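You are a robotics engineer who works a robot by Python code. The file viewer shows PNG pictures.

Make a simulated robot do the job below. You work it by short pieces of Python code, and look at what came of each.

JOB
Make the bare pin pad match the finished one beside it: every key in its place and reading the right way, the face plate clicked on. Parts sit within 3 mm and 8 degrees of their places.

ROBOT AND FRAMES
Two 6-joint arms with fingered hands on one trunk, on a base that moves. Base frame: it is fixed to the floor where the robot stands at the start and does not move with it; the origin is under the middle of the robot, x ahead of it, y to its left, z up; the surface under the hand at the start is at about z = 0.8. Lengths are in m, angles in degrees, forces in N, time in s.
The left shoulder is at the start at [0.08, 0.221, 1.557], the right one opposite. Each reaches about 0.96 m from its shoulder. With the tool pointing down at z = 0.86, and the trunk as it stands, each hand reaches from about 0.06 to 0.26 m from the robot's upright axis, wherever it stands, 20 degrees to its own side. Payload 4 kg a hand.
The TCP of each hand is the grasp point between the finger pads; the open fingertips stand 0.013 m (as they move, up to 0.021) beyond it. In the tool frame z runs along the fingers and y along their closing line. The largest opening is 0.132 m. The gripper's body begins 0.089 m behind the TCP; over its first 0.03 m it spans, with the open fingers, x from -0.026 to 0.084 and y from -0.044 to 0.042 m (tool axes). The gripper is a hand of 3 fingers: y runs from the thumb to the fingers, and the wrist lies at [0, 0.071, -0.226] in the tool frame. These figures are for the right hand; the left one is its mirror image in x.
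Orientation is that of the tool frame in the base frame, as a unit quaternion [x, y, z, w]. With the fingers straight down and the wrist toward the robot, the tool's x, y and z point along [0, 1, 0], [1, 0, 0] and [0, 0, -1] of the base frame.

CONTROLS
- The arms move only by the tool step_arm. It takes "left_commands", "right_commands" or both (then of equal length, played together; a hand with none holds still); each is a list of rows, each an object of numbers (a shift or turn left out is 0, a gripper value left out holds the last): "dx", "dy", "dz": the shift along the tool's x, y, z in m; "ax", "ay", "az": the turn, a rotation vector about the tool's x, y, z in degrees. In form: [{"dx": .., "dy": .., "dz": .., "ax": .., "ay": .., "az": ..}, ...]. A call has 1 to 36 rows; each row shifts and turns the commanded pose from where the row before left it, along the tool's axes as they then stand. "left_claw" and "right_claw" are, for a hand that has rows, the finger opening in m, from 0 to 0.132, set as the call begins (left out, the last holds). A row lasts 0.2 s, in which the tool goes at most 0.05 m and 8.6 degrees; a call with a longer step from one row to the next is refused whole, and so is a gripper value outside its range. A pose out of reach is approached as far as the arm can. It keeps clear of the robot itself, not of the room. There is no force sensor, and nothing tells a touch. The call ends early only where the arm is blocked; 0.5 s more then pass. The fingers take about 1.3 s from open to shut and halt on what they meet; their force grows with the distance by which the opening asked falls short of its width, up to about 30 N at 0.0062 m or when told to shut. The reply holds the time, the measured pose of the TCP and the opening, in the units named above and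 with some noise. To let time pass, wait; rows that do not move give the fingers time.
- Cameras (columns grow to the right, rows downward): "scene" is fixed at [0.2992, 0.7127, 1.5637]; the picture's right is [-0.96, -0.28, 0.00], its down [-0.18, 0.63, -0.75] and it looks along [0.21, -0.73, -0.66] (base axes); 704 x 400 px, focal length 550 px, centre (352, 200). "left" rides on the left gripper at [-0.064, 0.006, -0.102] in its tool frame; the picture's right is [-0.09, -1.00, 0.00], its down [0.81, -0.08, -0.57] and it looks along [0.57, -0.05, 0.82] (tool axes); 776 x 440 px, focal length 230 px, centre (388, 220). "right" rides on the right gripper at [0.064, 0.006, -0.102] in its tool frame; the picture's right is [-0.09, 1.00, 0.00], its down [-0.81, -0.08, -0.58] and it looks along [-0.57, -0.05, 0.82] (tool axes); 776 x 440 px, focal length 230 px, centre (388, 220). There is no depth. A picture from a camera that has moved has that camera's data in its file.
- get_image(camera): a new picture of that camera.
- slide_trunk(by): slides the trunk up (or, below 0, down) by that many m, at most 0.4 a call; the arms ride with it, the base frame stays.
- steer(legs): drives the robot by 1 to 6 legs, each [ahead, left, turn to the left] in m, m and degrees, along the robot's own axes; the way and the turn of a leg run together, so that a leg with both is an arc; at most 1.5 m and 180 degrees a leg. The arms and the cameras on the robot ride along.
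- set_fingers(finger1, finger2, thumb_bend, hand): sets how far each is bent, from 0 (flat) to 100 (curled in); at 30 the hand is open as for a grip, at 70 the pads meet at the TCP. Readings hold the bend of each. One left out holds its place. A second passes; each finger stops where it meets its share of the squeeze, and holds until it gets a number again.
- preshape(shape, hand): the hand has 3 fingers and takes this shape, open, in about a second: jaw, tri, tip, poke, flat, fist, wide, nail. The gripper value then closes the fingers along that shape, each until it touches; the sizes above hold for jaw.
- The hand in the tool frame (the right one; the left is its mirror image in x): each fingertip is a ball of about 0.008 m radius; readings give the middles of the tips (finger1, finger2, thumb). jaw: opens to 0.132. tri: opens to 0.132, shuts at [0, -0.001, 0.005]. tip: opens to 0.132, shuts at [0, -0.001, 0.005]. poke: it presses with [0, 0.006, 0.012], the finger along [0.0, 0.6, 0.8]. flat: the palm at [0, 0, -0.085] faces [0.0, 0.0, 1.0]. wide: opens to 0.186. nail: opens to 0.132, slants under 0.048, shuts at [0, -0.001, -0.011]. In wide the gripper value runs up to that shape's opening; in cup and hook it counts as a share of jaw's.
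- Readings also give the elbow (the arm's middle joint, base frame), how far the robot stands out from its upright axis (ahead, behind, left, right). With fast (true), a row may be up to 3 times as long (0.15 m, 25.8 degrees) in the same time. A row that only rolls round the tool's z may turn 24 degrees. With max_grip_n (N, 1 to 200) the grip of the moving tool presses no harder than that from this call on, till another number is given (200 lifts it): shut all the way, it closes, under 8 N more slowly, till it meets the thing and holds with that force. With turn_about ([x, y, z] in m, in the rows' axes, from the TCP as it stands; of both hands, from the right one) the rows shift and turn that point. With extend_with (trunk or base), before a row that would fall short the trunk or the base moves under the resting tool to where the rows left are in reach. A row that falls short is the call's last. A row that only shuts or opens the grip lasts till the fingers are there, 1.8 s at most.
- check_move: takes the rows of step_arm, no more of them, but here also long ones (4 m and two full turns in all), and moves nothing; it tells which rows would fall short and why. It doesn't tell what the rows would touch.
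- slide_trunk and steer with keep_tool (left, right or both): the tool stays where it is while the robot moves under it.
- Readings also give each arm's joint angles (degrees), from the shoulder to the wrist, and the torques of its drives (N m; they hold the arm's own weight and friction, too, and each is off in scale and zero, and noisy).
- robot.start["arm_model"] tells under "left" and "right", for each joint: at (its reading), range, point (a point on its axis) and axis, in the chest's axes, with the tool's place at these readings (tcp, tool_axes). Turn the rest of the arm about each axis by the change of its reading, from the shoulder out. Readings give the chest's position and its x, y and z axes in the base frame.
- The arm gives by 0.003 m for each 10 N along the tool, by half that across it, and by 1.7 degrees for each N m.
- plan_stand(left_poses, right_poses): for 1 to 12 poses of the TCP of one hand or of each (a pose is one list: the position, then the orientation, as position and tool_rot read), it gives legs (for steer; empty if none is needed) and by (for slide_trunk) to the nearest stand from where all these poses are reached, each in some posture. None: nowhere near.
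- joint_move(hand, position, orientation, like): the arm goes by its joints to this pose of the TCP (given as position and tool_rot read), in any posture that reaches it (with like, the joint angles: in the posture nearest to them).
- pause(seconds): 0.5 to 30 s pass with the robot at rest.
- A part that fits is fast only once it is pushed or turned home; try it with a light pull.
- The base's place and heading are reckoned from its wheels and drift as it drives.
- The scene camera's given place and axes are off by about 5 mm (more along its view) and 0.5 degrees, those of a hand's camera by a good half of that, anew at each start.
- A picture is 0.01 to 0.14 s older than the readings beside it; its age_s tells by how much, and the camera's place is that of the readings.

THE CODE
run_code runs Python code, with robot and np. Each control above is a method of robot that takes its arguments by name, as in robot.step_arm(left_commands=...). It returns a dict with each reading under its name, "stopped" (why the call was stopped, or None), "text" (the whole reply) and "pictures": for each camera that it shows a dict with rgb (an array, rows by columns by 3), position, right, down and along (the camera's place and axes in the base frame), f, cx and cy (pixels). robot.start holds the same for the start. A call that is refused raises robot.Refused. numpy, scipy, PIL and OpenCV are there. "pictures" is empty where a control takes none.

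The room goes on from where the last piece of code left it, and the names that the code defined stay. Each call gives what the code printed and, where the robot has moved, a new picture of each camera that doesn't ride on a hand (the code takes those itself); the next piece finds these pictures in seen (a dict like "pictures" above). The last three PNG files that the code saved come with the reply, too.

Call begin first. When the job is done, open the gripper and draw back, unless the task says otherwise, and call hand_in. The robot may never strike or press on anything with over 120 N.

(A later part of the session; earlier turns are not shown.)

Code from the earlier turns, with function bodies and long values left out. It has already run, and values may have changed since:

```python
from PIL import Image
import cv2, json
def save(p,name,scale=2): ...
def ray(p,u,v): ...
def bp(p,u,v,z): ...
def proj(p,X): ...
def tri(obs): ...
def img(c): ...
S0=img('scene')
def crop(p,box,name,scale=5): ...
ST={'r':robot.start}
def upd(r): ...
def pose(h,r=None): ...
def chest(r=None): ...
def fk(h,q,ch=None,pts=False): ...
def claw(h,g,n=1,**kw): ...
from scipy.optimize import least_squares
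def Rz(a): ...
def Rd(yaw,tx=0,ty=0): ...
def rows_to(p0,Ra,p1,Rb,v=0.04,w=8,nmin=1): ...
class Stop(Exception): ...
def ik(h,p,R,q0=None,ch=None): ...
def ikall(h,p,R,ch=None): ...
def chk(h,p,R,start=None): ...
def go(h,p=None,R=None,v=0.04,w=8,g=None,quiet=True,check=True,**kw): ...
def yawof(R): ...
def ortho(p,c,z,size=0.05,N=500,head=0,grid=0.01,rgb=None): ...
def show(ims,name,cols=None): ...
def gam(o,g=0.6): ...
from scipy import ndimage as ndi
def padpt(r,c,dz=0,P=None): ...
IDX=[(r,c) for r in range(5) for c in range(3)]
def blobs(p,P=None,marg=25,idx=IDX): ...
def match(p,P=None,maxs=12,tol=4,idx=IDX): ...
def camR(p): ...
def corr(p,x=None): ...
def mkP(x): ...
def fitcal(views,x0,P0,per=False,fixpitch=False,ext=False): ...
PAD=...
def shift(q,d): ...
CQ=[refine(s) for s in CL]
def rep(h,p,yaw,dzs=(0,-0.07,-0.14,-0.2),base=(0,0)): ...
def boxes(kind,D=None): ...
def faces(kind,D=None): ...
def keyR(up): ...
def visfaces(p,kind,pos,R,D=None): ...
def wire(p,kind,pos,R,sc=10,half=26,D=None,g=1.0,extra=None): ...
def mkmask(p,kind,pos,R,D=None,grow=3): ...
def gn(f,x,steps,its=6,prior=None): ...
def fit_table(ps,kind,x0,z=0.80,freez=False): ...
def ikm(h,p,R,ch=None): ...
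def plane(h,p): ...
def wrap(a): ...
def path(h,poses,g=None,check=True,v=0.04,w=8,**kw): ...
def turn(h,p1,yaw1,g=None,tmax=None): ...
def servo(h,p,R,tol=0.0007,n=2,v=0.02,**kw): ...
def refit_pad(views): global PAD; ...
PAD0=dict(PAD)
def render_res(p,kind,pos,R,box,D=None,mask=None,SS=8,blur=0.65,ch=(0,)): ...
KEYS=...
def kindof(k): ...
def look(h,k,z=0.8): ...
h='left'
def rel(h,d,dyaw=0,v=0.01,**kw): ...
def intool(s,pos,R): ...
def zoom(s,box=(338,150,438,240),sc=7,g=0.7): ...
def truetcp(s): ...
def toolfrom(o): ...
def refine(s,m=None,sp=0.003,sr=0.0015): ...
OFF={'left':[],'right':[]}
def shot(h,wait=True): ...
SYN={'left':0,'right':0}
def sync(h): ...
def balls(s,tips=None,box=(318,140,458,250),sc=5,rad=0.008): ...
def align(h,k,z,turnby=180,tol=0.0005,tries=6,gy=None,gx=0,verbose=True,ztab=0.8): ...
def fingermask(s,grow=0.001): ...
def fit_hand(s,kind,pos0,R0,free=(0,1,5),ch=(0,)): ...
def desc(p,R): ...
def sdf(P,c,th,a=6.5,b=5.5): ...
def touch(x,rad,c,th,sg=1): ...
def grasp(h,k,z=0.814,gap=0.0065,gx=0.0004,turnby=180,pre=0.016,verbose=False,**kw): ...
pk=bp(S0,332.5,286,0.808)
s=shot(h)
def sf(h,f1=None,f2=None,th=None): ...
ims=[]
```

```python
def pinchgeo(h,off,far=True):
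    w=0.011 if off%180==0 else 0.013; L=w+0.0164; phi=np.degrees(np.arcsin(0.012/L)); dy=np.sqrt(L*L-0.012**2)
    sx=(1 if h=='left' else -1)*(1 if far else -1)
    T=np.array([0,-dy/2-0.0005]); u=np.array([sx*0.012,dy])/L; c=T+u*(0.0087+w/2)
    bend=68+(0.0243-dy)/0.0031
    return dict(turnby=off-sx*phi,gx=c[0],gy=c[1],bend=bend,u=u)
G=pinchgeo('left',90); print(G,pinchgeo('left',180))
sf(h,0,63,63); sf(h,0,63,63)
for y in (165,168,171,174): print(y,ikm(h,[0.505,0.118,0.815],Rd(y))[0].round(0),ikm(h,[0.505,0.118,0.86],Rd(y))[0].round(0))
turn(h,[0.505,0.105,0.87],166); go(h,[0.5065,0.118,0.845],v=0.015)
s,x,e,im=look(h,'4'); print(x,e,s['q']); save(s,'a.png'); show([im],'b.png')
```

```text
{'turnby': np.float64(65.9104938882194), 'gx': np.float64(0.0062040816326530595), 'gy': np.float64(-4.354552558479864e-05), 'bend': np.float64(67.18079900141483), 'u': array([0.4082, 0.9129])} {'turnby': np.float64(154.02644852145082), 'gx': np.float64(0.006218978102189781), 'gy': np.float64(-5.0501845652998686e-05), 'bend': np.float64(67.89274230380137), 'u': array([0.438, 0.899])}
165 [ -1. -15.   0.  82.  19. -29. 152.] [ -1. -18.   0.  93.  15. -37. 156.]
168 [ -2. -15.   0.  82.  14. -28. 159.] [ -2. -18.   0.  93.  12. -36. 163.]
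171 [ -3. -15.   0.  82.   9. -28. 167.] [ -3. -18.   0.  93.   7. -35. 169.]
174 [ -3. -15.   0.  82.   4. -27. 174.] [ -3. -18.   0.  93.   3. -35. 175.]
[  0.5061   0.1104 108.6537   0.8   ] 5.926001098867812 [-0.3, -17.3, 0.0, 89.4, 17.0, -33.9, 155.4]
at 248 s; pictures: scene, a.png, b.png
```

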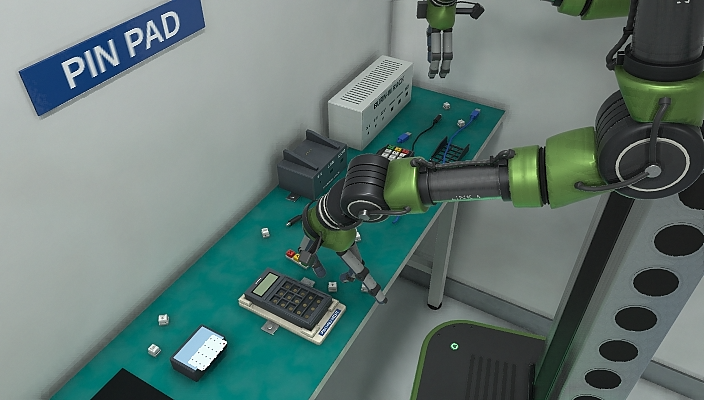

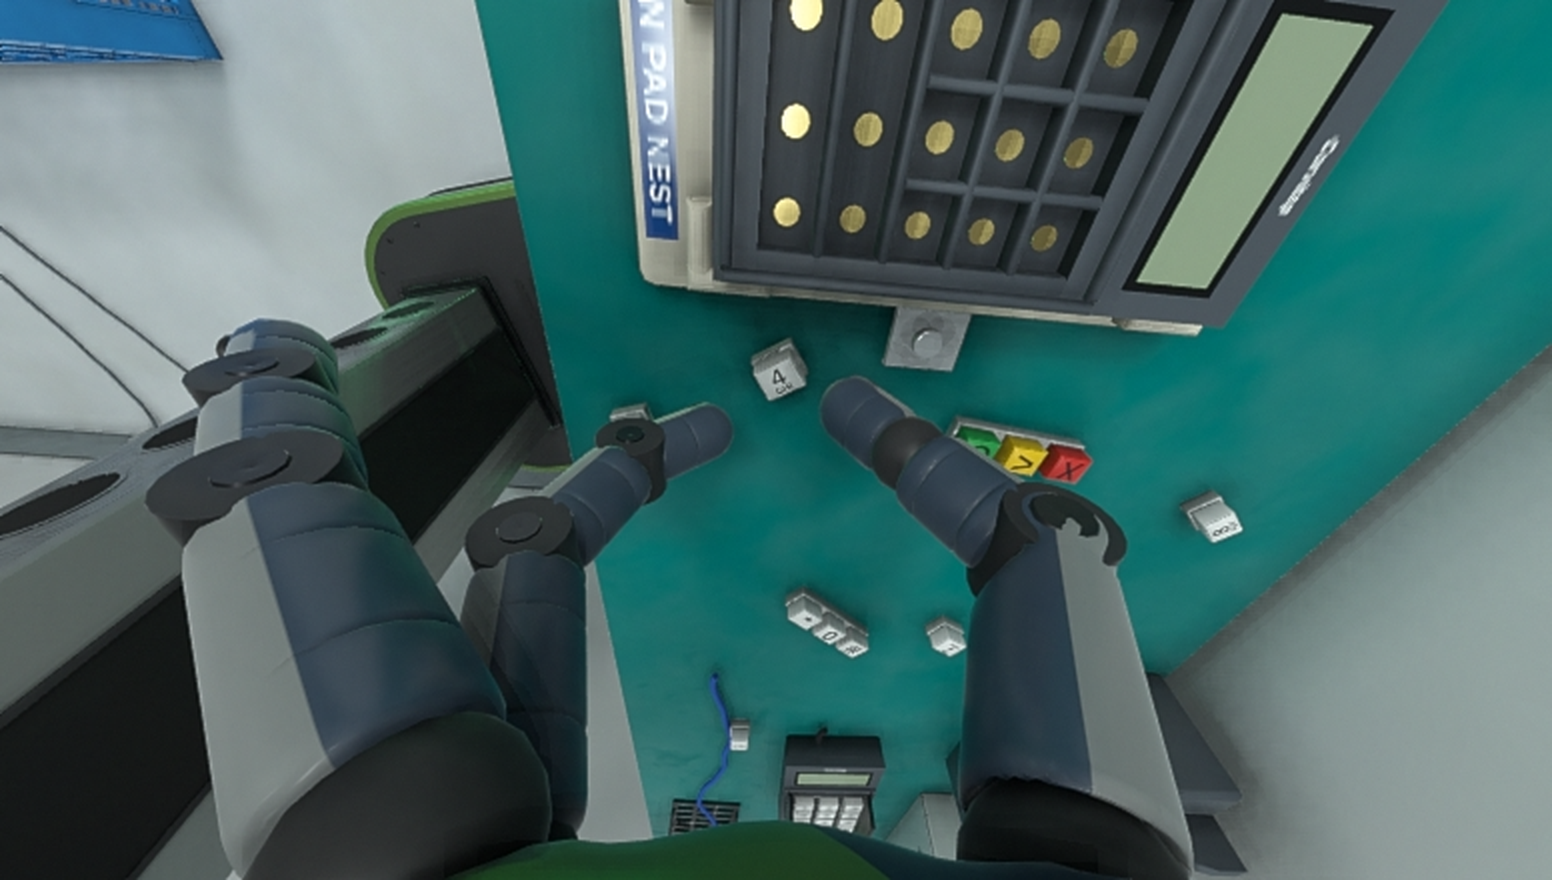

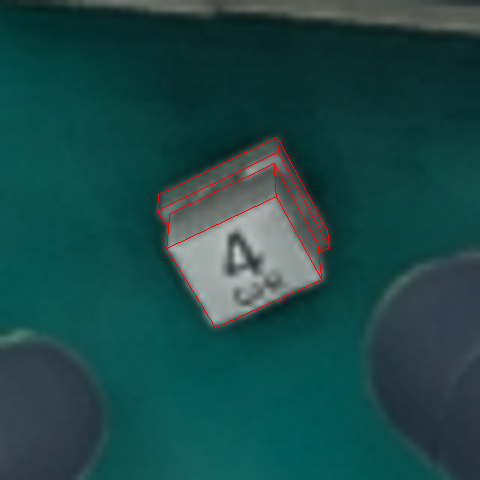

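```python
KEYS['4']=list(x[:3])
def cap(h,n): return upd(robot.step_arm(**{h+'_commands':[{}]},max_grip_n=n))
cap(h,2); print(ST['r']['left_bend'])
s,x=align(h,'4',0.815,turnby=62.5,gx=G['gx'],gy=G['gy'],tol=0.0004,tries=8)
p0,R0=intool(s,np.array([x[0],x[1],x[3]]),keyR(x[2])); print(desc(p0,R0))
def fingermask(s,grow=0.0008):
    q=corr(s); m=np.zeros((440,776),np.uint8); R=s['R']; t0=s['tcp']
    for i,t in enumerate(s['tips']):
        t=np.array(t,float); sg=-1 if i==2 else 1
        if abs(t[1])>0.06: continue
        t[0]=0 if i==2 else 0.012*np.sign(t[0]); t[2]=0.0038 if i==2 else 0.0048
        rad=(0.0087 if i==2 else 0.0077)+grow; P=[]
        for L in (0,0.02):
            c=t0+R@(t+L*np.array([0,sg*0.8,-0.6])); a=c-q['position']; a/=np.linalg.norm(a); e1=np.cross(a,[0,0.3,1.]);e1/=np.linalg.norm(e1);e2=np.cross(a,e1)
            P.append(proj(q,c+rad*np.array([np.cos(k)*e1+np.sin(k)*e2 for k in np.linspace(0,2*np.pi,30)])))
        hull=cv2.convexHull(np.vstack(P).astype(np.float32))
        cv2.fillConvexPoly(m,np.round((hull-0.5)*16).astype(np.int32),1,shift=4)
    return m
ims=[zoom(s,(345,170,435,240),6)]
for b in (65.5,66.7,67.6):
    r=sf(h,None,b,b); s2=shot(h); f=fit_hand(s2,'key',p0,R0); print(b,desc(*f[:2]),round(f[2],1),(s2['tips'][1:]*1000).round(1).tolist(),r['left_bend']); ims.append(zoom(s2,(345,170,435,240),6))
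show(ims,'a.png',2); show([f[3]],'b.png')
```

```text
[0.0, 63.0, 63.0]
  align 4 [  0.5061   0.1102 108.8688] 6.2 [  0.53  -2.02 -29.08] 5.5
  align 4 [  0.5065   0.1109 108.4179] 5.4 [-0.22  1.28  0.92] -0.3
  align 4 [  0.506    0.111  108.3092] 5.1 [-0.07 -0.14 -0.12] 0.1
pos [ 6.24  0.08 15.17] up -62.4 lean x 0.4 y -0.3
65.5 pos [ 6.23 -0.   15.17] up -62.3 lean x 0.4 y -0.3 5.1 [[11.7, 16.0, 5.3], [0.0, -17.3, 4.2]] [0.0, 65.0, 64.0]
66.7 pos [ 6.21  0.04 15.17] up -62.4 lean x 0.4 y -0.3 4.9 [[12.2, 14.6, 5.0], [-0.3, -16.2, 3.5]] [0.0, 66.0, 65.0]
67.6 pos [ 6.31  0.4  15.17] up -62.1 lean x 0.4 y -0.3 4.9 [[11.2, 13.9, 5.2], [-0.6, -14.1, 3.7]] [0.0, 67.0, 66.0]
at 258 s; pictures: scene, a.png, b.png
```

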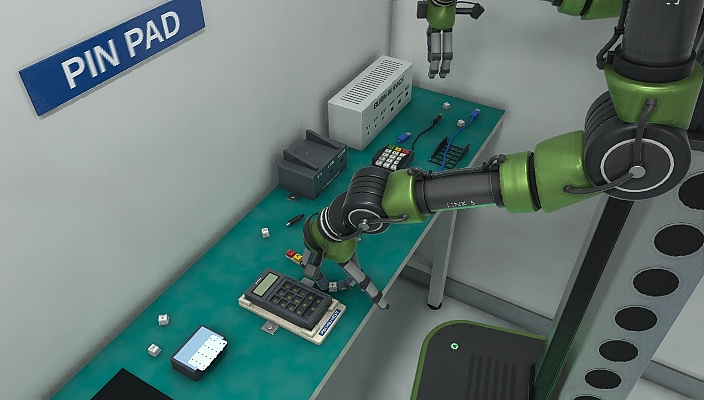

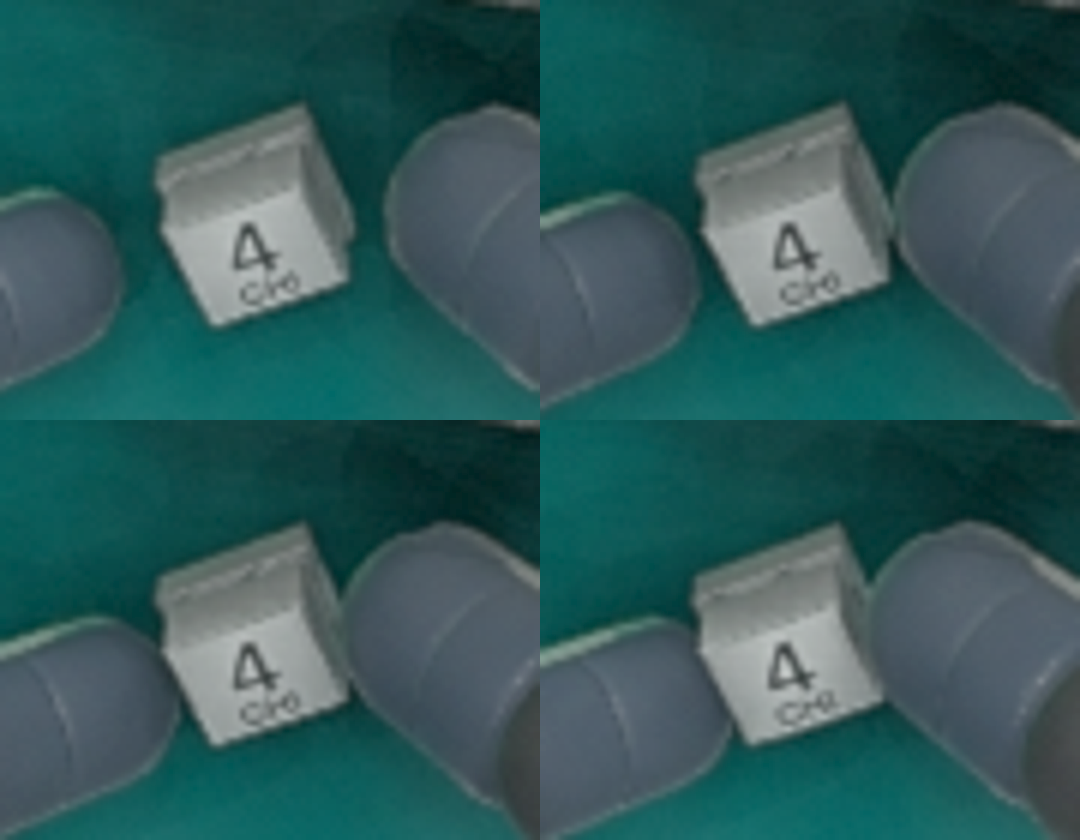

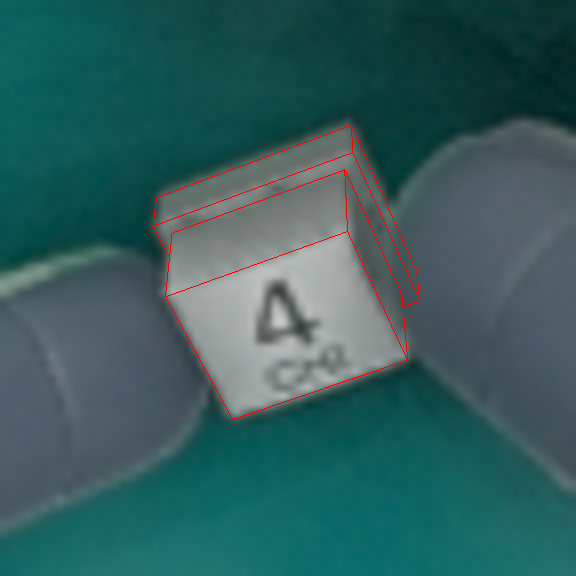

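```python
r=sf(h,None,68.4,68.4); s2=shot(h); f=fit_hand(s2,'key',p0,R0); print(desc(*f[:2]),round(f[2],1),(s2['tips'][1:]*1000).round(1).tolist(),r['left_bend'])
rel(h,[0,0,0.006],v=0.003); s3=shot(h); f3=fit_hand(s3,'key',f[0],f[1]); print(desc(*f3[:2]),round(f3[2],1),(s3['tips'][1:]*1000).round(1).tolist())
robot.pause(seconds=8); s4=shot(h); f4=fit_hand(s4,'key',f[0],f[1]); print(desc(*f4[:2]),round(f4[2],1))
f5=fit_hand(s4,'key',f4[0],f4[1],free=range(6)); print(desc(*f5[:2]),round(f5[2],1))
show([f[3],f3[3],f4[3],f5[3]],'a.png',2)
```

```text
pos [ 6.28  0.67 15.17] up -62.1 lean x 0.4 y -0.3 4.6 [[11.2, 13.9, 5.2], [-0.6, -14.1, 3.7]] [0.0, 67.0, 67.0]
pos [ 5.95  0.99 15.17] up -62.7 lean x 0.4 y -0.3 4.9 [[11.2, 13.9, 5.2], [-0.7, -13.4, 4.3]]
pos [ 5.83  1.04 15.17] up -63.7 lean x 0.5 y -0.3 5.4
pos [ 4.97  0.4  14.71] up -60.2 lean x 4.7 y 4.0 4.2
at 270 s; pictures: scene, a.png
```

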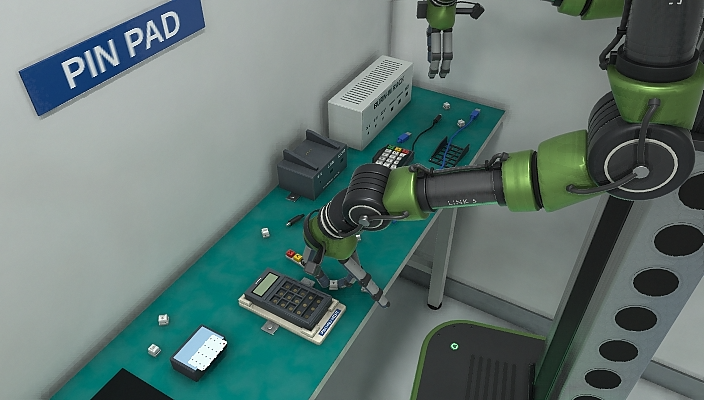

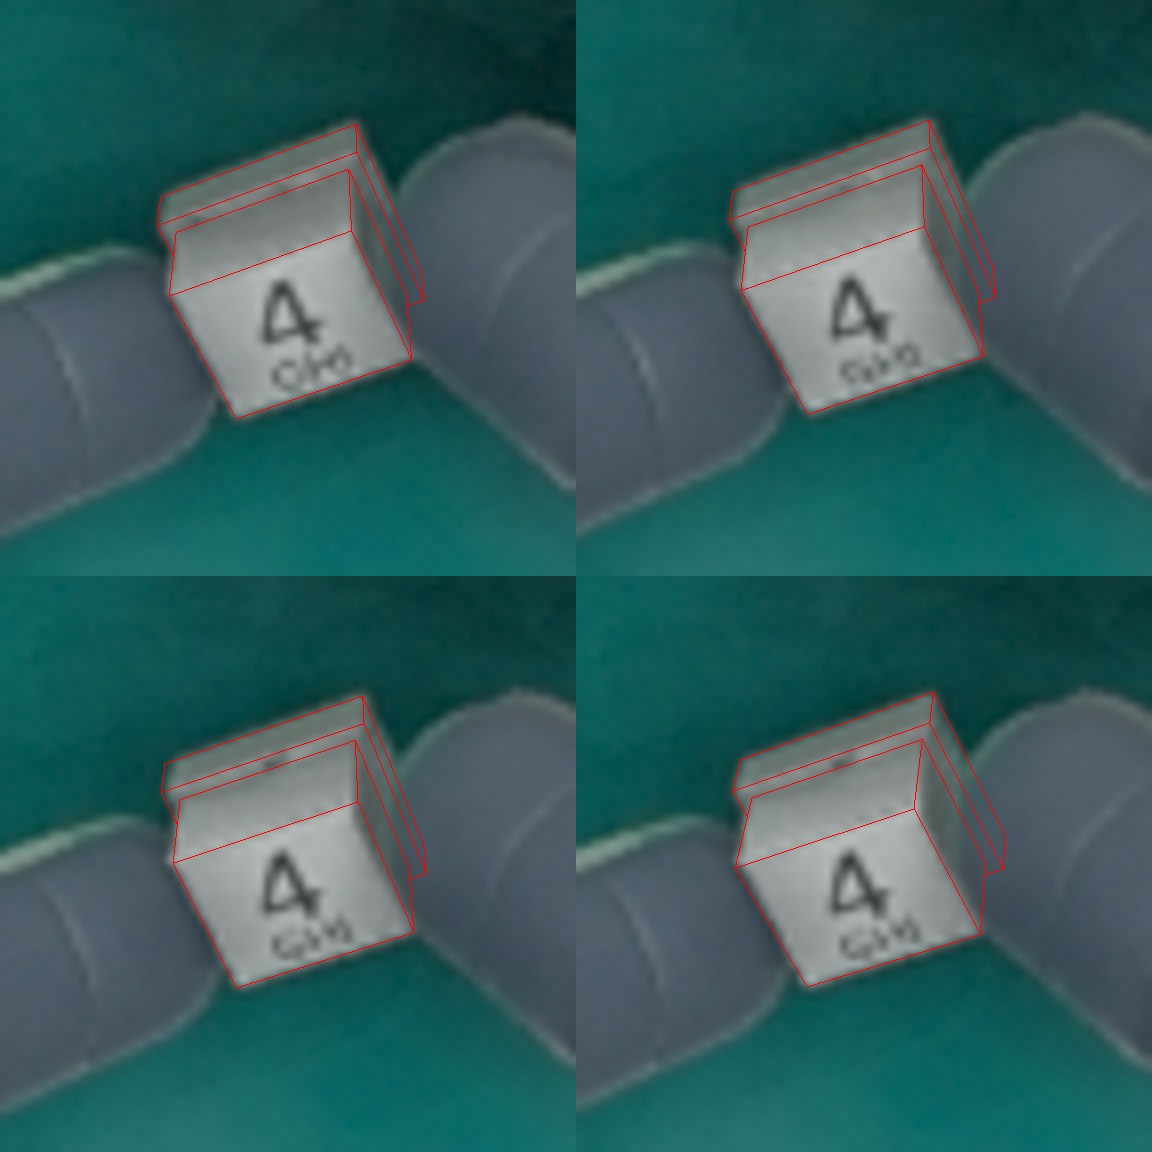

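```python
for s_ in (s,s2,s3): 
    ff=fit_hand(s_,'key',p0,R0,free=range(6)); print('6dof',desc(*ff[:2]),round(ff[2],1))
rel(h,[0,0,0.015],v=0.01); go(h,[0.53,0.04,0.84],Rd(150),v=0.02); go(h,[0.53,0.04,0.820],v=0.01)
s5=shot(h); fa=fit_hand(s5,'key',f4[0],f4[1]); fb=fit_hand(s5,'key',fa[0],fa[1],free=range(6)); print(desc(*fa[:2]),fa[2],'|',desc(*fb[:2]),fb[2],s5['tcp'])
ims=[fa[3],fb[3]]
for b in (67.2,66.2):
    sf(h,None,b,b); s6=shot(h); ims.append(zoom(s6,(352,160,424,232),8)); print(b,s6['tips'][1:]*1000)
pw=s5['tcp']+s5['R']@fa[0]; KEYS['4']=[pw[0],pw[1],yawof(s5['R']@fa[1])]
s6,x,e,im=look(h,'4'); pl,Rl=intool(s6,np.array([x[0],x[1],x[3]]),keyR(x[2])); print('landed',desc(pl,Rl),e)
KEYS['4']=list(x[:3]); show(ims,'a.png',2)
```

```text
6dof pos [ 5.71 -0.03 14.52] up -62.1 lean x 1.0 y 0.4 4.9
6dof pos [ 5.53  0.38 14.48] up -60.1 lean x 2.7 y 1.9 4.3
6dof pos [ 5.34  0.48 14.98] up -59.3 lean x 4.4 y 3.7 4.0
pos [ 5.78  0.98 15.17] up -63.6 lean x 0.5 y -0.3 6.158392116660248 | pos [ 5.78  0.67 16.58] up -60.8 lean x 8.2 y 1.2 5.090901127566812 [0.5285 0.0392 0.8176]
67.2 [[ 11.3  12.8   5.5]
 [  0.2 -14.5   4.4]]
66.2 [[ 11.8  13.6   6.1]
 [  0.4 -14.3   3.6]]
landed pos [ 6.64 -0.66 17.65] up -64.3 lean x 0.3 y -0.0 8.008604458428316
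at 277 s; pictures: scene, a.png
```

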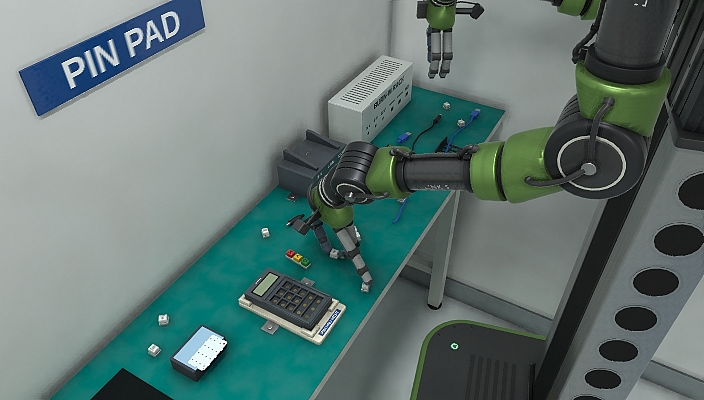

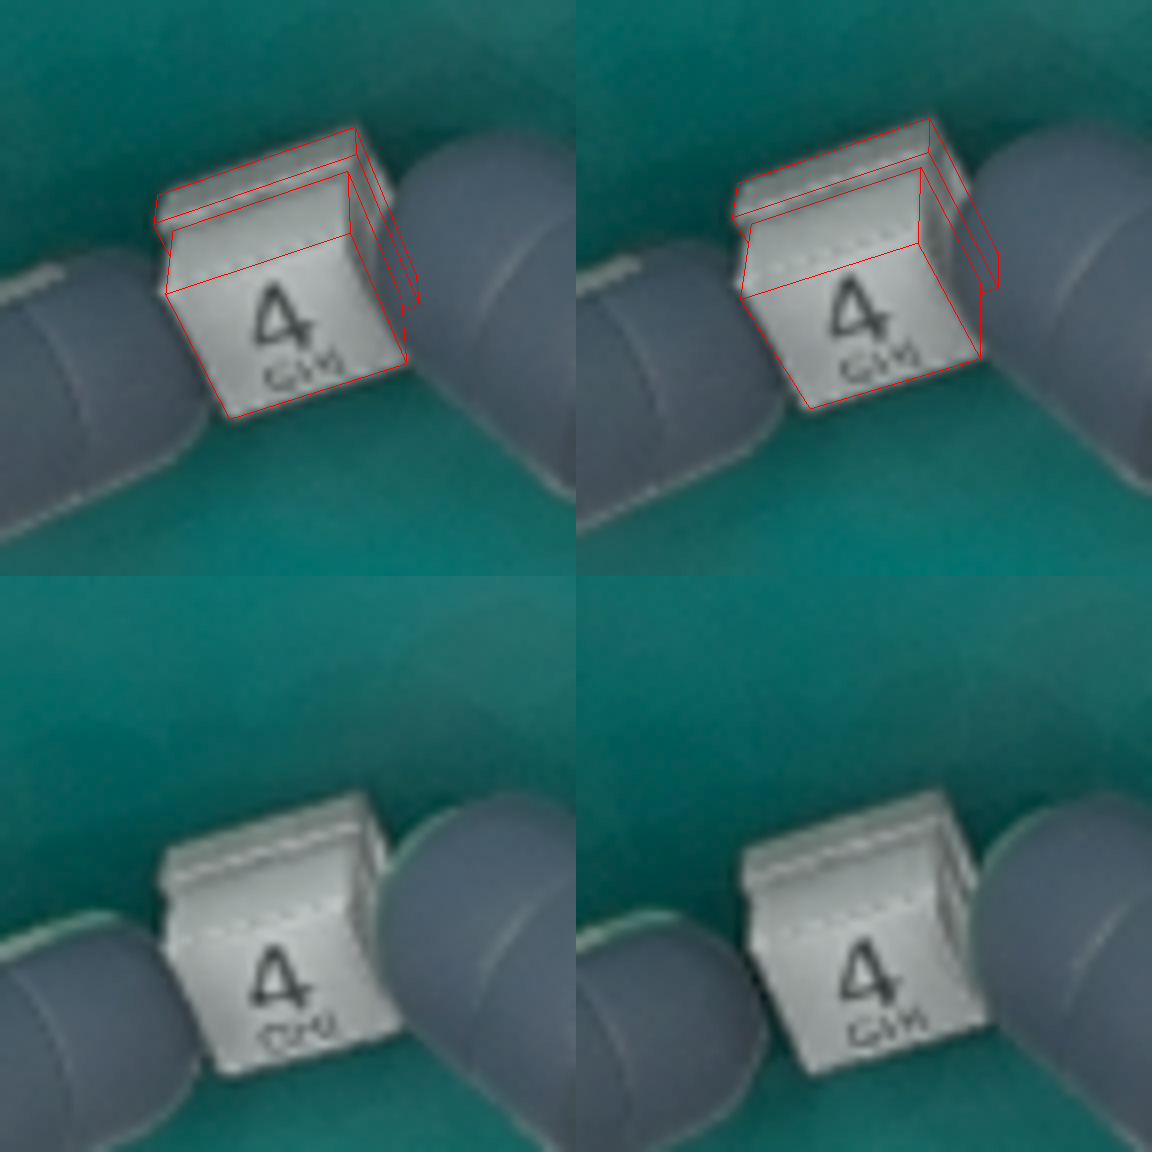

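```python
sf(h,None,63,63); s7,x,e,im=look(h,'4'); pl,Rl=intool(s7,np.array([x[0],x[1],x[3]]),keyR(x[2])); print('landed',desc(pl,Rl),e,s7['tcp'])
ff=fit_hand(s7,'key',pl,Rl,free=range(6)); print(desc(*ff[:2]),ff[2])
KEYS['4']=list(x[:3]); show([zoom(s5,(352,160,424,232),8),zoom(s6,(352,160,424,232),8),zoom(s7,(352,160,424,232),8),im],'a.png',2)
print([(o[1]*1000).round(1) for o in OFF[h][-12:]])
```

```text
landed pos [ 6.62 -0.75 17.65] up -64.3 lean x 0.3 y -0.0 6.148328110979294 [0.5285 0.0392 0.8176]
pos [ 5.74 -0.79 16.14] up -64.7 lean x -0.7 y 0.6 5.671496700006184
[array([ 0.2, -0.1, -2. ]), array([ 0.1, -0.2, -2. ]), array([ 0.1, -0.2, -2. ]), array([ 0.1, -0.2, -2. ]), array([ 0.1, -0.2, -2. ]), array([-0.6, -0.9, -1.6]), array([-0.6, -0.9, -1.6]), array([-1.5, -0.8, -2.4]), array([-1.5, -0.8, -2.4]), array([-1.5, -0.8, -2.4]), array([-1.5, -0.8, -2.4]), array([-1.5, -0.8, -2.4])]
at 279 s; pictures: scene, a.png
```

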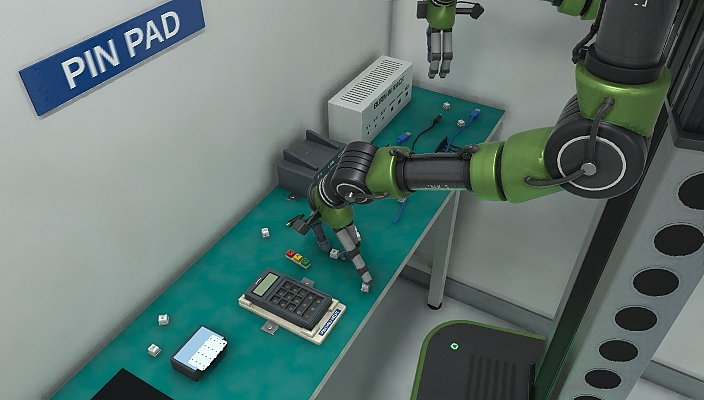

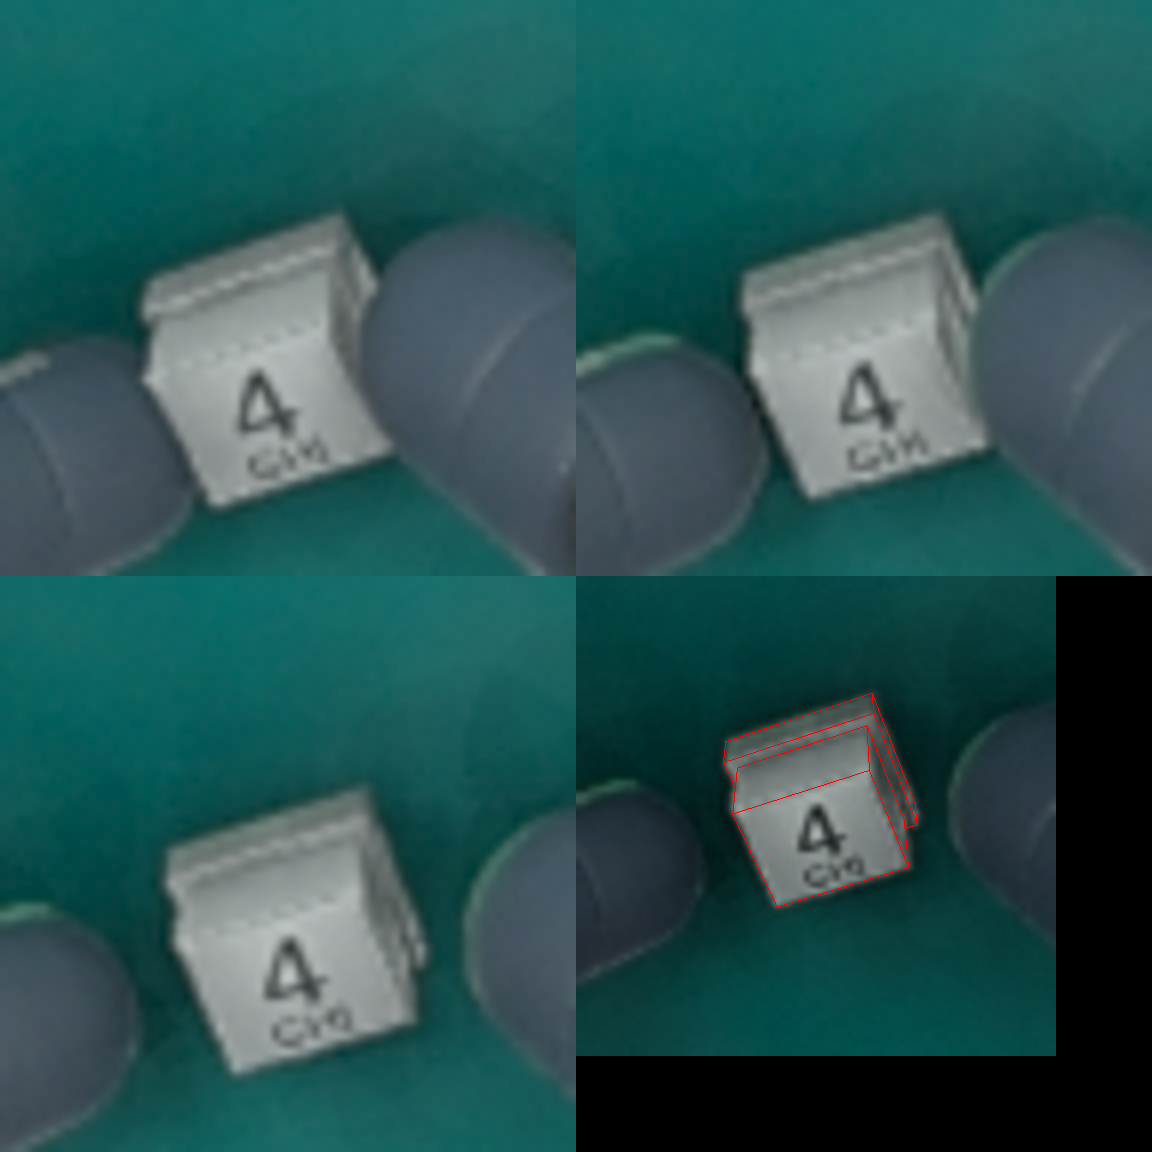

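```python
def pinch(h,k,off,z=0.815,extra=0.8,dturn=0,verbose=False,dy=0):
    G=pinchgeo(h,off); b=G['bend']+0.3
    s,x=align(h,k,z,turnby=G['turnby']+dturn,gx=G['gx'],gy=G['gy']+dy,tol=0.0004,tries=8,verbose=verbose)
    p0,R0=intool(s,np.array([x[0],x[1],x[3]]),keyR(x[2]))
    sf(h,None,b-1.5,b-1.5); sf(h,None,b+extra,b+extra)
    return s,p0,R0,b
def trial(extra,rels,lift=0.0045):
    s,p0,R0,b=pinch(h,'4',90,extra=extra)
    rel(h,[0,0,lift],v=0.003); s5=shot(h); fa=fit_hand(s5,'key',p0,R0); fb=fit_hand(s5,'key',fa[0],fa[1],free=(0,1,3,4,5))
    print('table',desc(p0,R0),'\n held',desc(*fa[:2]),'|',desc(*fb[:2]),round(fb[2],1))
    ims=[fb[3]]
    for d in rels:
        sf(h,None,b+d,b+d); s6=shot(h); fc=fit_hand(s6,'key',fa[0],fa[1]); print('   ',d,desc(*fc[:2]))
    sf(h,None,63,63)
    s7,x,e,im=look(h,'4'); pl,Rl=intool(s7,np.array([x[0],x[1],x[3]]),keyR(x[2])); print(' landed',desc(pl,Rl)); KEYS['4']=list(x[:3])
    return ims+[im]
ims=trial(0.4,(0.1,-0.2,-0.5,-0.8,-1.2))
ims+=trial(0.4,(-2,))
ims+=trial(0.8,(0.3,0,-0.3,-0.6,-1))
show(ims,'a.png',2)
```

```text
table pos [ 6.54  0.02 14.84] up -66.2 lean x 0.1 y -0.0 
 held pos [ 6.62 -0.05 14.84] up -65.8 lean x 0.1 y -0.0 | pos [ 6.16 -0.53 14.77] up -61.9 lean x 4.3 y 4.8 4.8
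    0.1 pos [ 6.61 -0.04 14.84] up -66.0 lean x 0.1 y -0.0
    -0.2 pos [ 6.62 -0.04 14.84] up -65.9 lean x 0.1 y -0.0
    -0.5 pos [ 6.61 -0.05 14.84] up -65.9 lean x 0.1 y -0.0
    -0.8 pos [ 3.2  -0.02 14.84] up -65.9 lean x 0.1 y -0.0
    -1.2 pos [ 3.22 -0.02 14.84] up -65.9 lean x 0.1 y -0.0
 landed pos [ 6.81 -0.05 20.23] up -66.5 lean x 0.2 y -0.1
table pos [ 6.01  0.07 14.97] up -65.9 lean x 0.3 y 0.1 
 held pos [ 6.12  0.48 14.97] up -65.6 lean x 0.3 y 0.1 | pos [ 5.33  0.49 14.9 ] up -64.7 lean x 6.5 y -0.4 6.1
    -2 pos [ 3.78  0.08 14.97] up -65.9 lean x 0.3 y 0.1
 landed pos [ 6.92  0.04 19.62] up -66.0 lean x 0.2 y 0.1
table pos [ 6.15 -0.47 15.15] up -65.5 lean x 0.3 y 0.0 
 held pos [ 6.07  1.19 15.15] up -65.8 lean x 0.3 y 0.0 | pos [ 5.5   0.62 15.05] up -61.3 lean x 5.5 y 5.9 4.4
    0.3 pos [ 4.71 -0.32 15.15] up -67.1 lean x 0.3 y 0.0
    0 pos [ 4.74 -0.29 15.15] up -67.3 lean x 0.3 y 0.0
    -0.3 pos [ 4.71 -0.29 15.15] up -67.3 lean x 0.3 y 0.0
    -0.6 pos [ 4.7  -0.35 15.15] up -66.1 lean x 0.3 y 0.0
    -1 pos [ 4.71 -0.35 15.15] up -66.8 lean x 0.3 y 0.0
 landed pos [ 6.77 -0.32 18.2 ] up -66.8 lean x 0.2 y -0.0
at 320 s; pictures: scene, a.png
```

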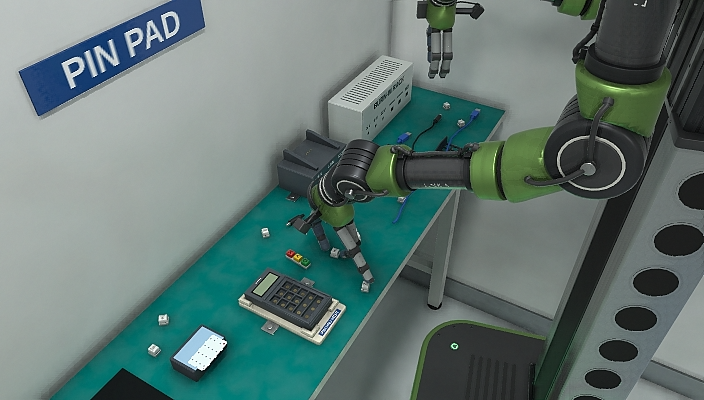

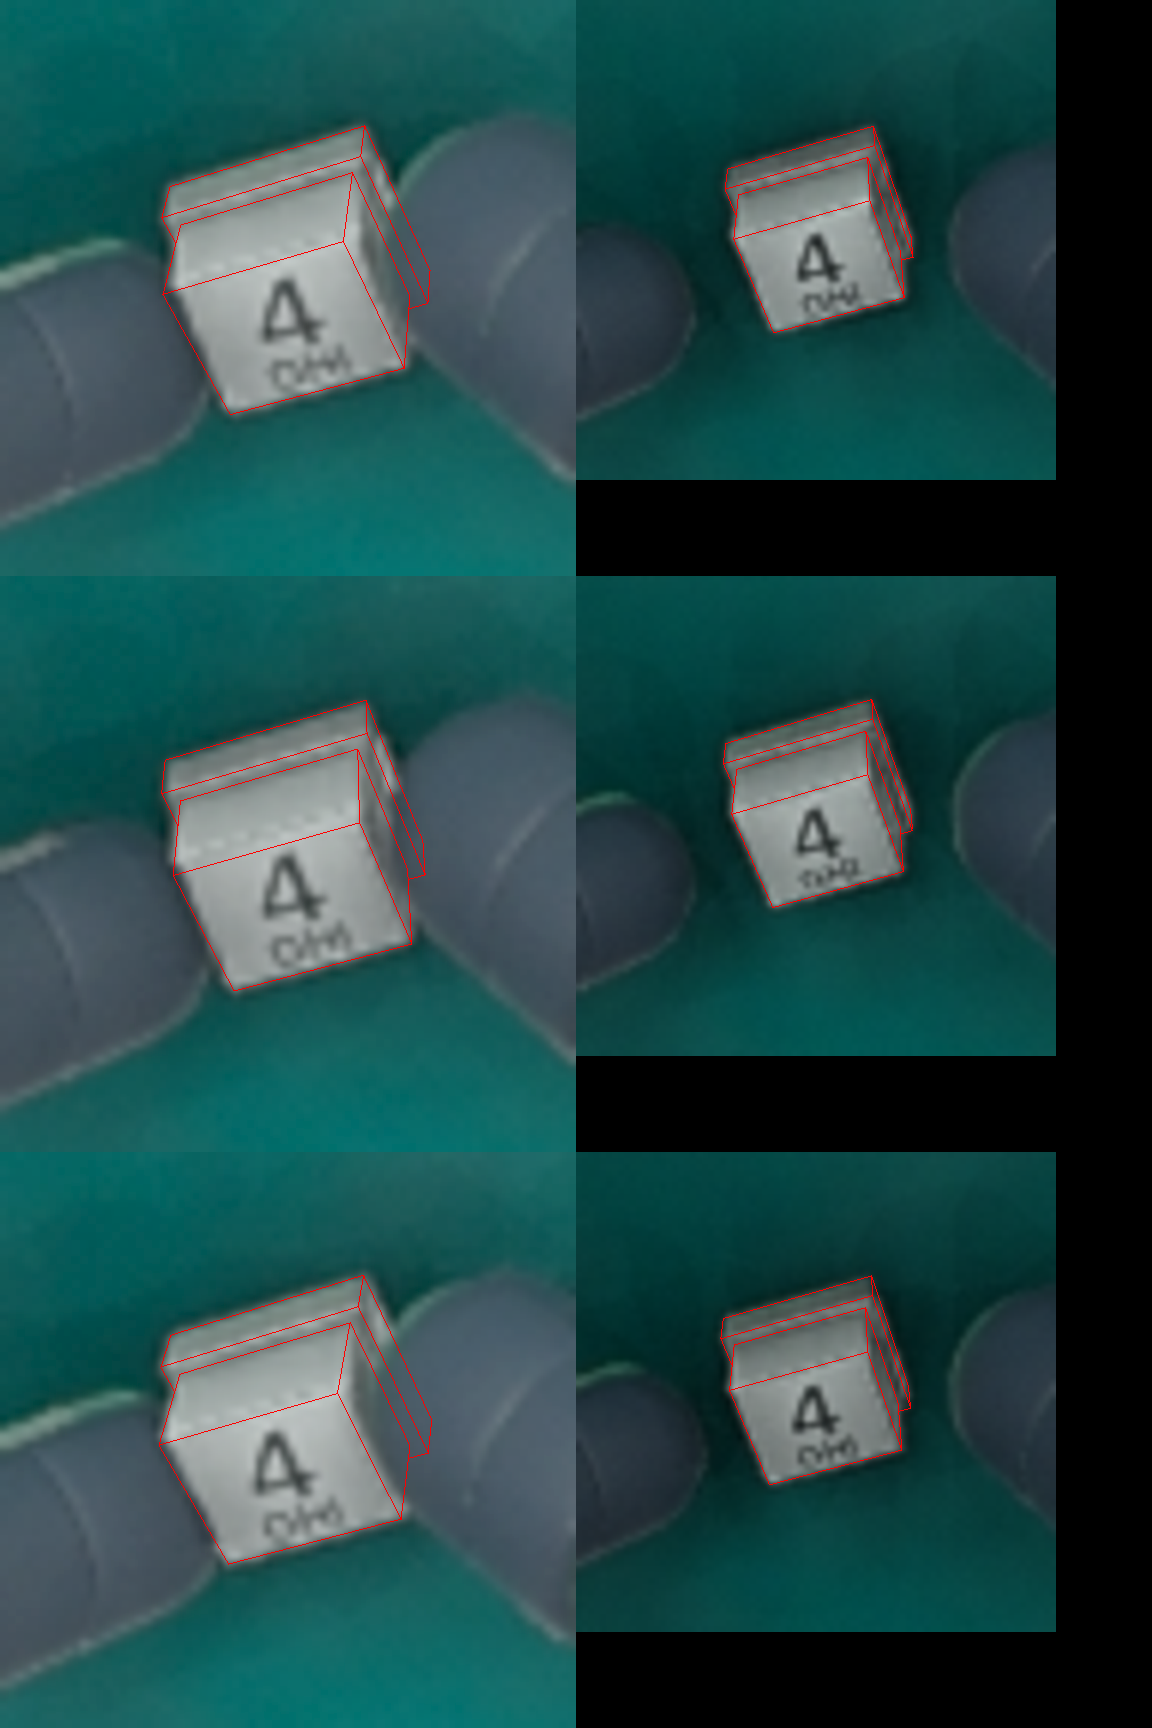

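```python
def offs(h):
    near=[b for a,b,sy in OFF[h][-10:] if sy==SYN[h]]
    return np.mean(near,0) if near else np.zeros(3)
def goto(h,p,R=None,**kw): return go(h,np.array(p,float)-offs(h),R,**kw)
def padshot(h,idx=None):
    s=shot(h); q=corr(s); m=match(q,maxs=7,tol=2.5,idx=idx or [k for k in IDX if k not in FILLED]); o=refine(s,m); t,R=toolfrom(o)
    s['o'],s['t'],s['Rt']=o,t,R
    return s
FILLED=set()
def pocket(r,c,kind='key',dz=0.006,grow=0):
    w=(0.008 if kind=='key' else 0.026)+grow; d=0.007+grow; K=keyR(PAD['head'])
    return np.array([padpt(r,c,dz)+K@[a*w,b*d,0] for a,b in ((-1,-1),(1,-1),(1,1),(-1,1))])
def hover(h,cell,L,HRk,zb,bias=(0,0),tol=0.0003,tries=10,ztol=0.0006,verbose=True,ytol=0.8):
    "L: where the part's bottom middle is in the tool frame; zb: its height over the pocket floor"
    K=keyR(PAD['head']); tgt=padpt(*cell,zb)+K@[bias[0],bias[1],0]; acc=0
    for i in range(tries):
        s=padshot(h); o=s['o']
        if o['n']<3 or o['rms']>0.25: save(s,'a.png'); raise Stop('dots %d %.2f'%(o['n'],o['rms']))
        dy=wrap(PAD['head']-yawof(s['Rt']@HRk)); dy=dy if abs(dy)>ytol else 0
        d=tgt-(s['t']+Rz(dy)@s['Rt']@L); dk=K.T@d
        if verbose: print('  hover right/up/z',(dk*1000).round(2),'yaw',round(dy,1),o['n'],round(o['rms'],2))
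        if np.abs(dk[:2]).max()<tol and abs(d[2])<ztol and dy==0: break
        if i==tries-1: break
        big=np.abs(d).max()>0.0012 or dy!=0
        if d[2]<-0.002 and np.linalg.norm(d[:2])>0.0015: rel(h,[d[0],d[1],0],dy); rel(h,[0,0,d[2]],v=0.004)
        else: rel(h,d if big else d*0.7,dy,v=0.004)
    s['err']=dk; return s
def padview(s,cell,L,HRk,kind='key',half=45,sc=10):
    return wire(s['o'],kind,s['t']+s['Rt']@L,s['Rt']@HRk,half=half,sc=sc,g=0.6,extra=[pocket(*cell,kind)])
s,p0,R0,b=pinch(h,'4',90,extra=0.4); print(desc(p0,R0))
rel(h,[0,0,0.01],v=0.004); rel(h,[0,0,0.035],v=0.015)
s1=shot(h); f=fit_hand(s1,'key',p0,R0); print(desc(*f[:2]),f[2])
def placeyaw(HRk): return wrap(PAD['head']-yawof(Rd(0)@HRk))
yw=placeyaw(f[1]); pt=padpt(1,0,0.024)-Rd(yw)@f[0]
turn(h,pt-offs(h),yw)
s2=shot(h); f2=fit_hand(s2,'key',f[0],f[1]); print(desc(*f2[:2]),f2[2],s2['q'])
L=np.array([6.7e-3,-0.1e-3,p0[2]])
s3=hover(h,(1,0),L,f[1],0.012,tol=0.0008,ztol=0.0015)
show([padview(s3,(1,0),L,f[1]),np.array(Image.fromarray(s3['rgb'])) ],'a.png')
```

```text
pos [ 5.86  0.29 15.15] up -66.1 lean x 0.3 y 0.1
pos [ 5.98  0.5  15.15] up -66.1 lean x 0.3 y 0.1 7.370483898889337
pos [ 4.97  2.23 15.15] up -72.8 lean x 0.3 y 0.1 17.40284136191414 [13.1, 12.1, 0.0, 61.4, 24.7, -105.3, 38.1]
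  hover right/up/z [  1.19  -1.48 -12.49] yaw 0 6 0.13
  hover right/up/z [-0.08 -0.22  0.08] yaw 0 4 0.07
at 340 s; pictures: scene, a.png
```

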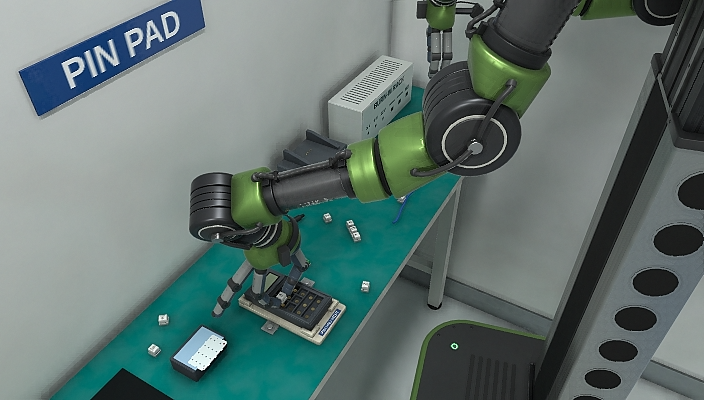

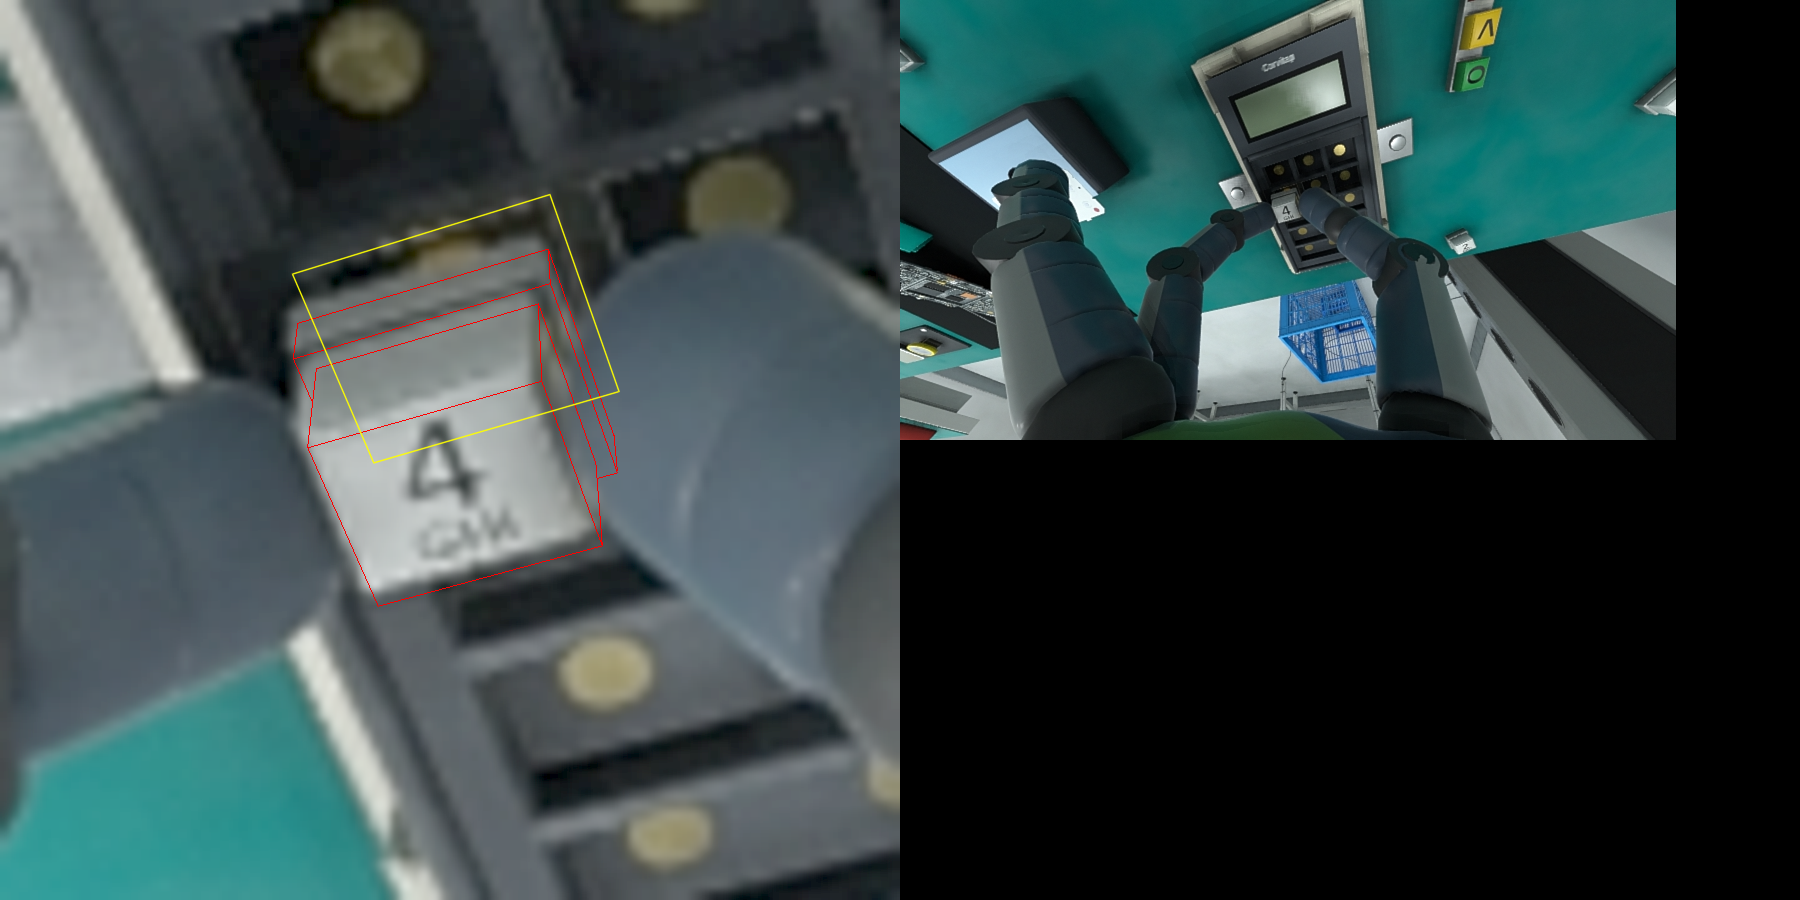

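```python
def padX(x,y,z,P=None):
    P=P or PAD; return P['c']+np.stack(np.broadcast_arrays(x,y,z),-1)@keyR(P['head']).T
show([ortho(CQ[i],padX(0,0.065,0,PAD0),0.8214+0.008,(0.08,0.05),640,PAD0['head']) for i in (1,4,13,9)],'a.png',2)
def samp(I,uv): return ndi.map_coordinates(I,[uv[...,1]-0.5,uv[...,0]-0.5],order=3,mode='nearest',prefilter=False)
def edgesearch(I,uv,nrm,rng):
    "bright inside (-n), dark outside; returns offset, step, inner and outer level"
    t=np.arange(-rng-2,rng+2.01,0.25); P=samp(I,uv[:,None]+nrm[:,None]*t[None,:,None]); g=P[:,:-4]-P[:,4:]; tg=t[2:-2]
    g=np.where(np.abs(tg)<=rng,g,-999); k=g.argmax(1).clip(1,g.shape[1]-2); ar=np.arange(len(uv))
    a,b,c=g[ar,k-1],g[ar,k],g[ar,k+1]; ok=(a>-900)&(c>-900)
    off=tg[k]+0.25*np.clip((a-c)/(2*(a-2*b+c)-1e-9),-1,1)
    return off,np.where(ok,b,0)
def dispedges(D,P=None,n=12):
    x0,x1,y0,y1,z=D; s=np.linspace(0.1,0.9,n); s2=np.linspace(0.2,0.8,n//2); X=[];N=[]
    for xs,ys,nn in [(x0+(x1-x0)*s,y0,(0,-1)),(x0+(x1-x0)*s,y1,(0,1)),(x0,y0+(y1-y0)*s2,(-1,0)),(x1,y0+(y1-y0)*s2,(1,0))]:
        a=padX(xs,ys,z,P); X.append(a); N.append(np.tile(keyR((P or PAD)['head'])@[*nn,0],(len(a),1)))
    return np.vstack(X),np.vstack(N)
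def imnorm(q,X,N):
    uv=proj(q,X); T=np.cross(N,[0,0,1.]); t=proj(q,X+T*1e-4)-uv; n=np.c_[t[:,1],-t[:,0]]; n/=np.linalg.norm(n,axis=1,keepdims=True)
    sg=np.sign(((proj(q,X+N*1e-4)-uv)*n).sum(1)); return uv,n*sg[:,None]
DISP=np.array([-0.023,0.023,0.0555,0.0735,0.008])
vs=[CQ[i] for i in (0,1,2,4,9,13)]
for rng in (6,2.5,1.5):
    obs=[]
    for q in vs:
        X,N=dispedges(DISP,PAD0); uv,n=imnorm(q,X,N); off,g=edgesearch(q['rgb'][...,1].astype(float),uv,n,rng); obs.append((uv+n*off[:,None],n,g>15))
    f=lambda D:np.concatenate([(((proj(q,dispedges(D,PAD0)[0])-e)*n).sum(1))[ok] for q,(e,n,ok) in zip(vs,obs)])
    r=least_squares(f,DISP,x_scale=1e-3,loss='soft_l1',f_scale=0.2); DISP=r.x; print(DISP*1000,r.fun.std(),len(r.fun))
```

```text
[-24.704   24.7119  55.3127  73.7453   6.4497] 0.6351646828093832 215
[-24.7088  24.7133  55.3025  73.7329   6.4584] 0.13455503313544395 216
[-24.7088  24.7133  55.3025  73.733    6.4583] 0.13454384408747658 216
at 340 s; pictures: a.png
```

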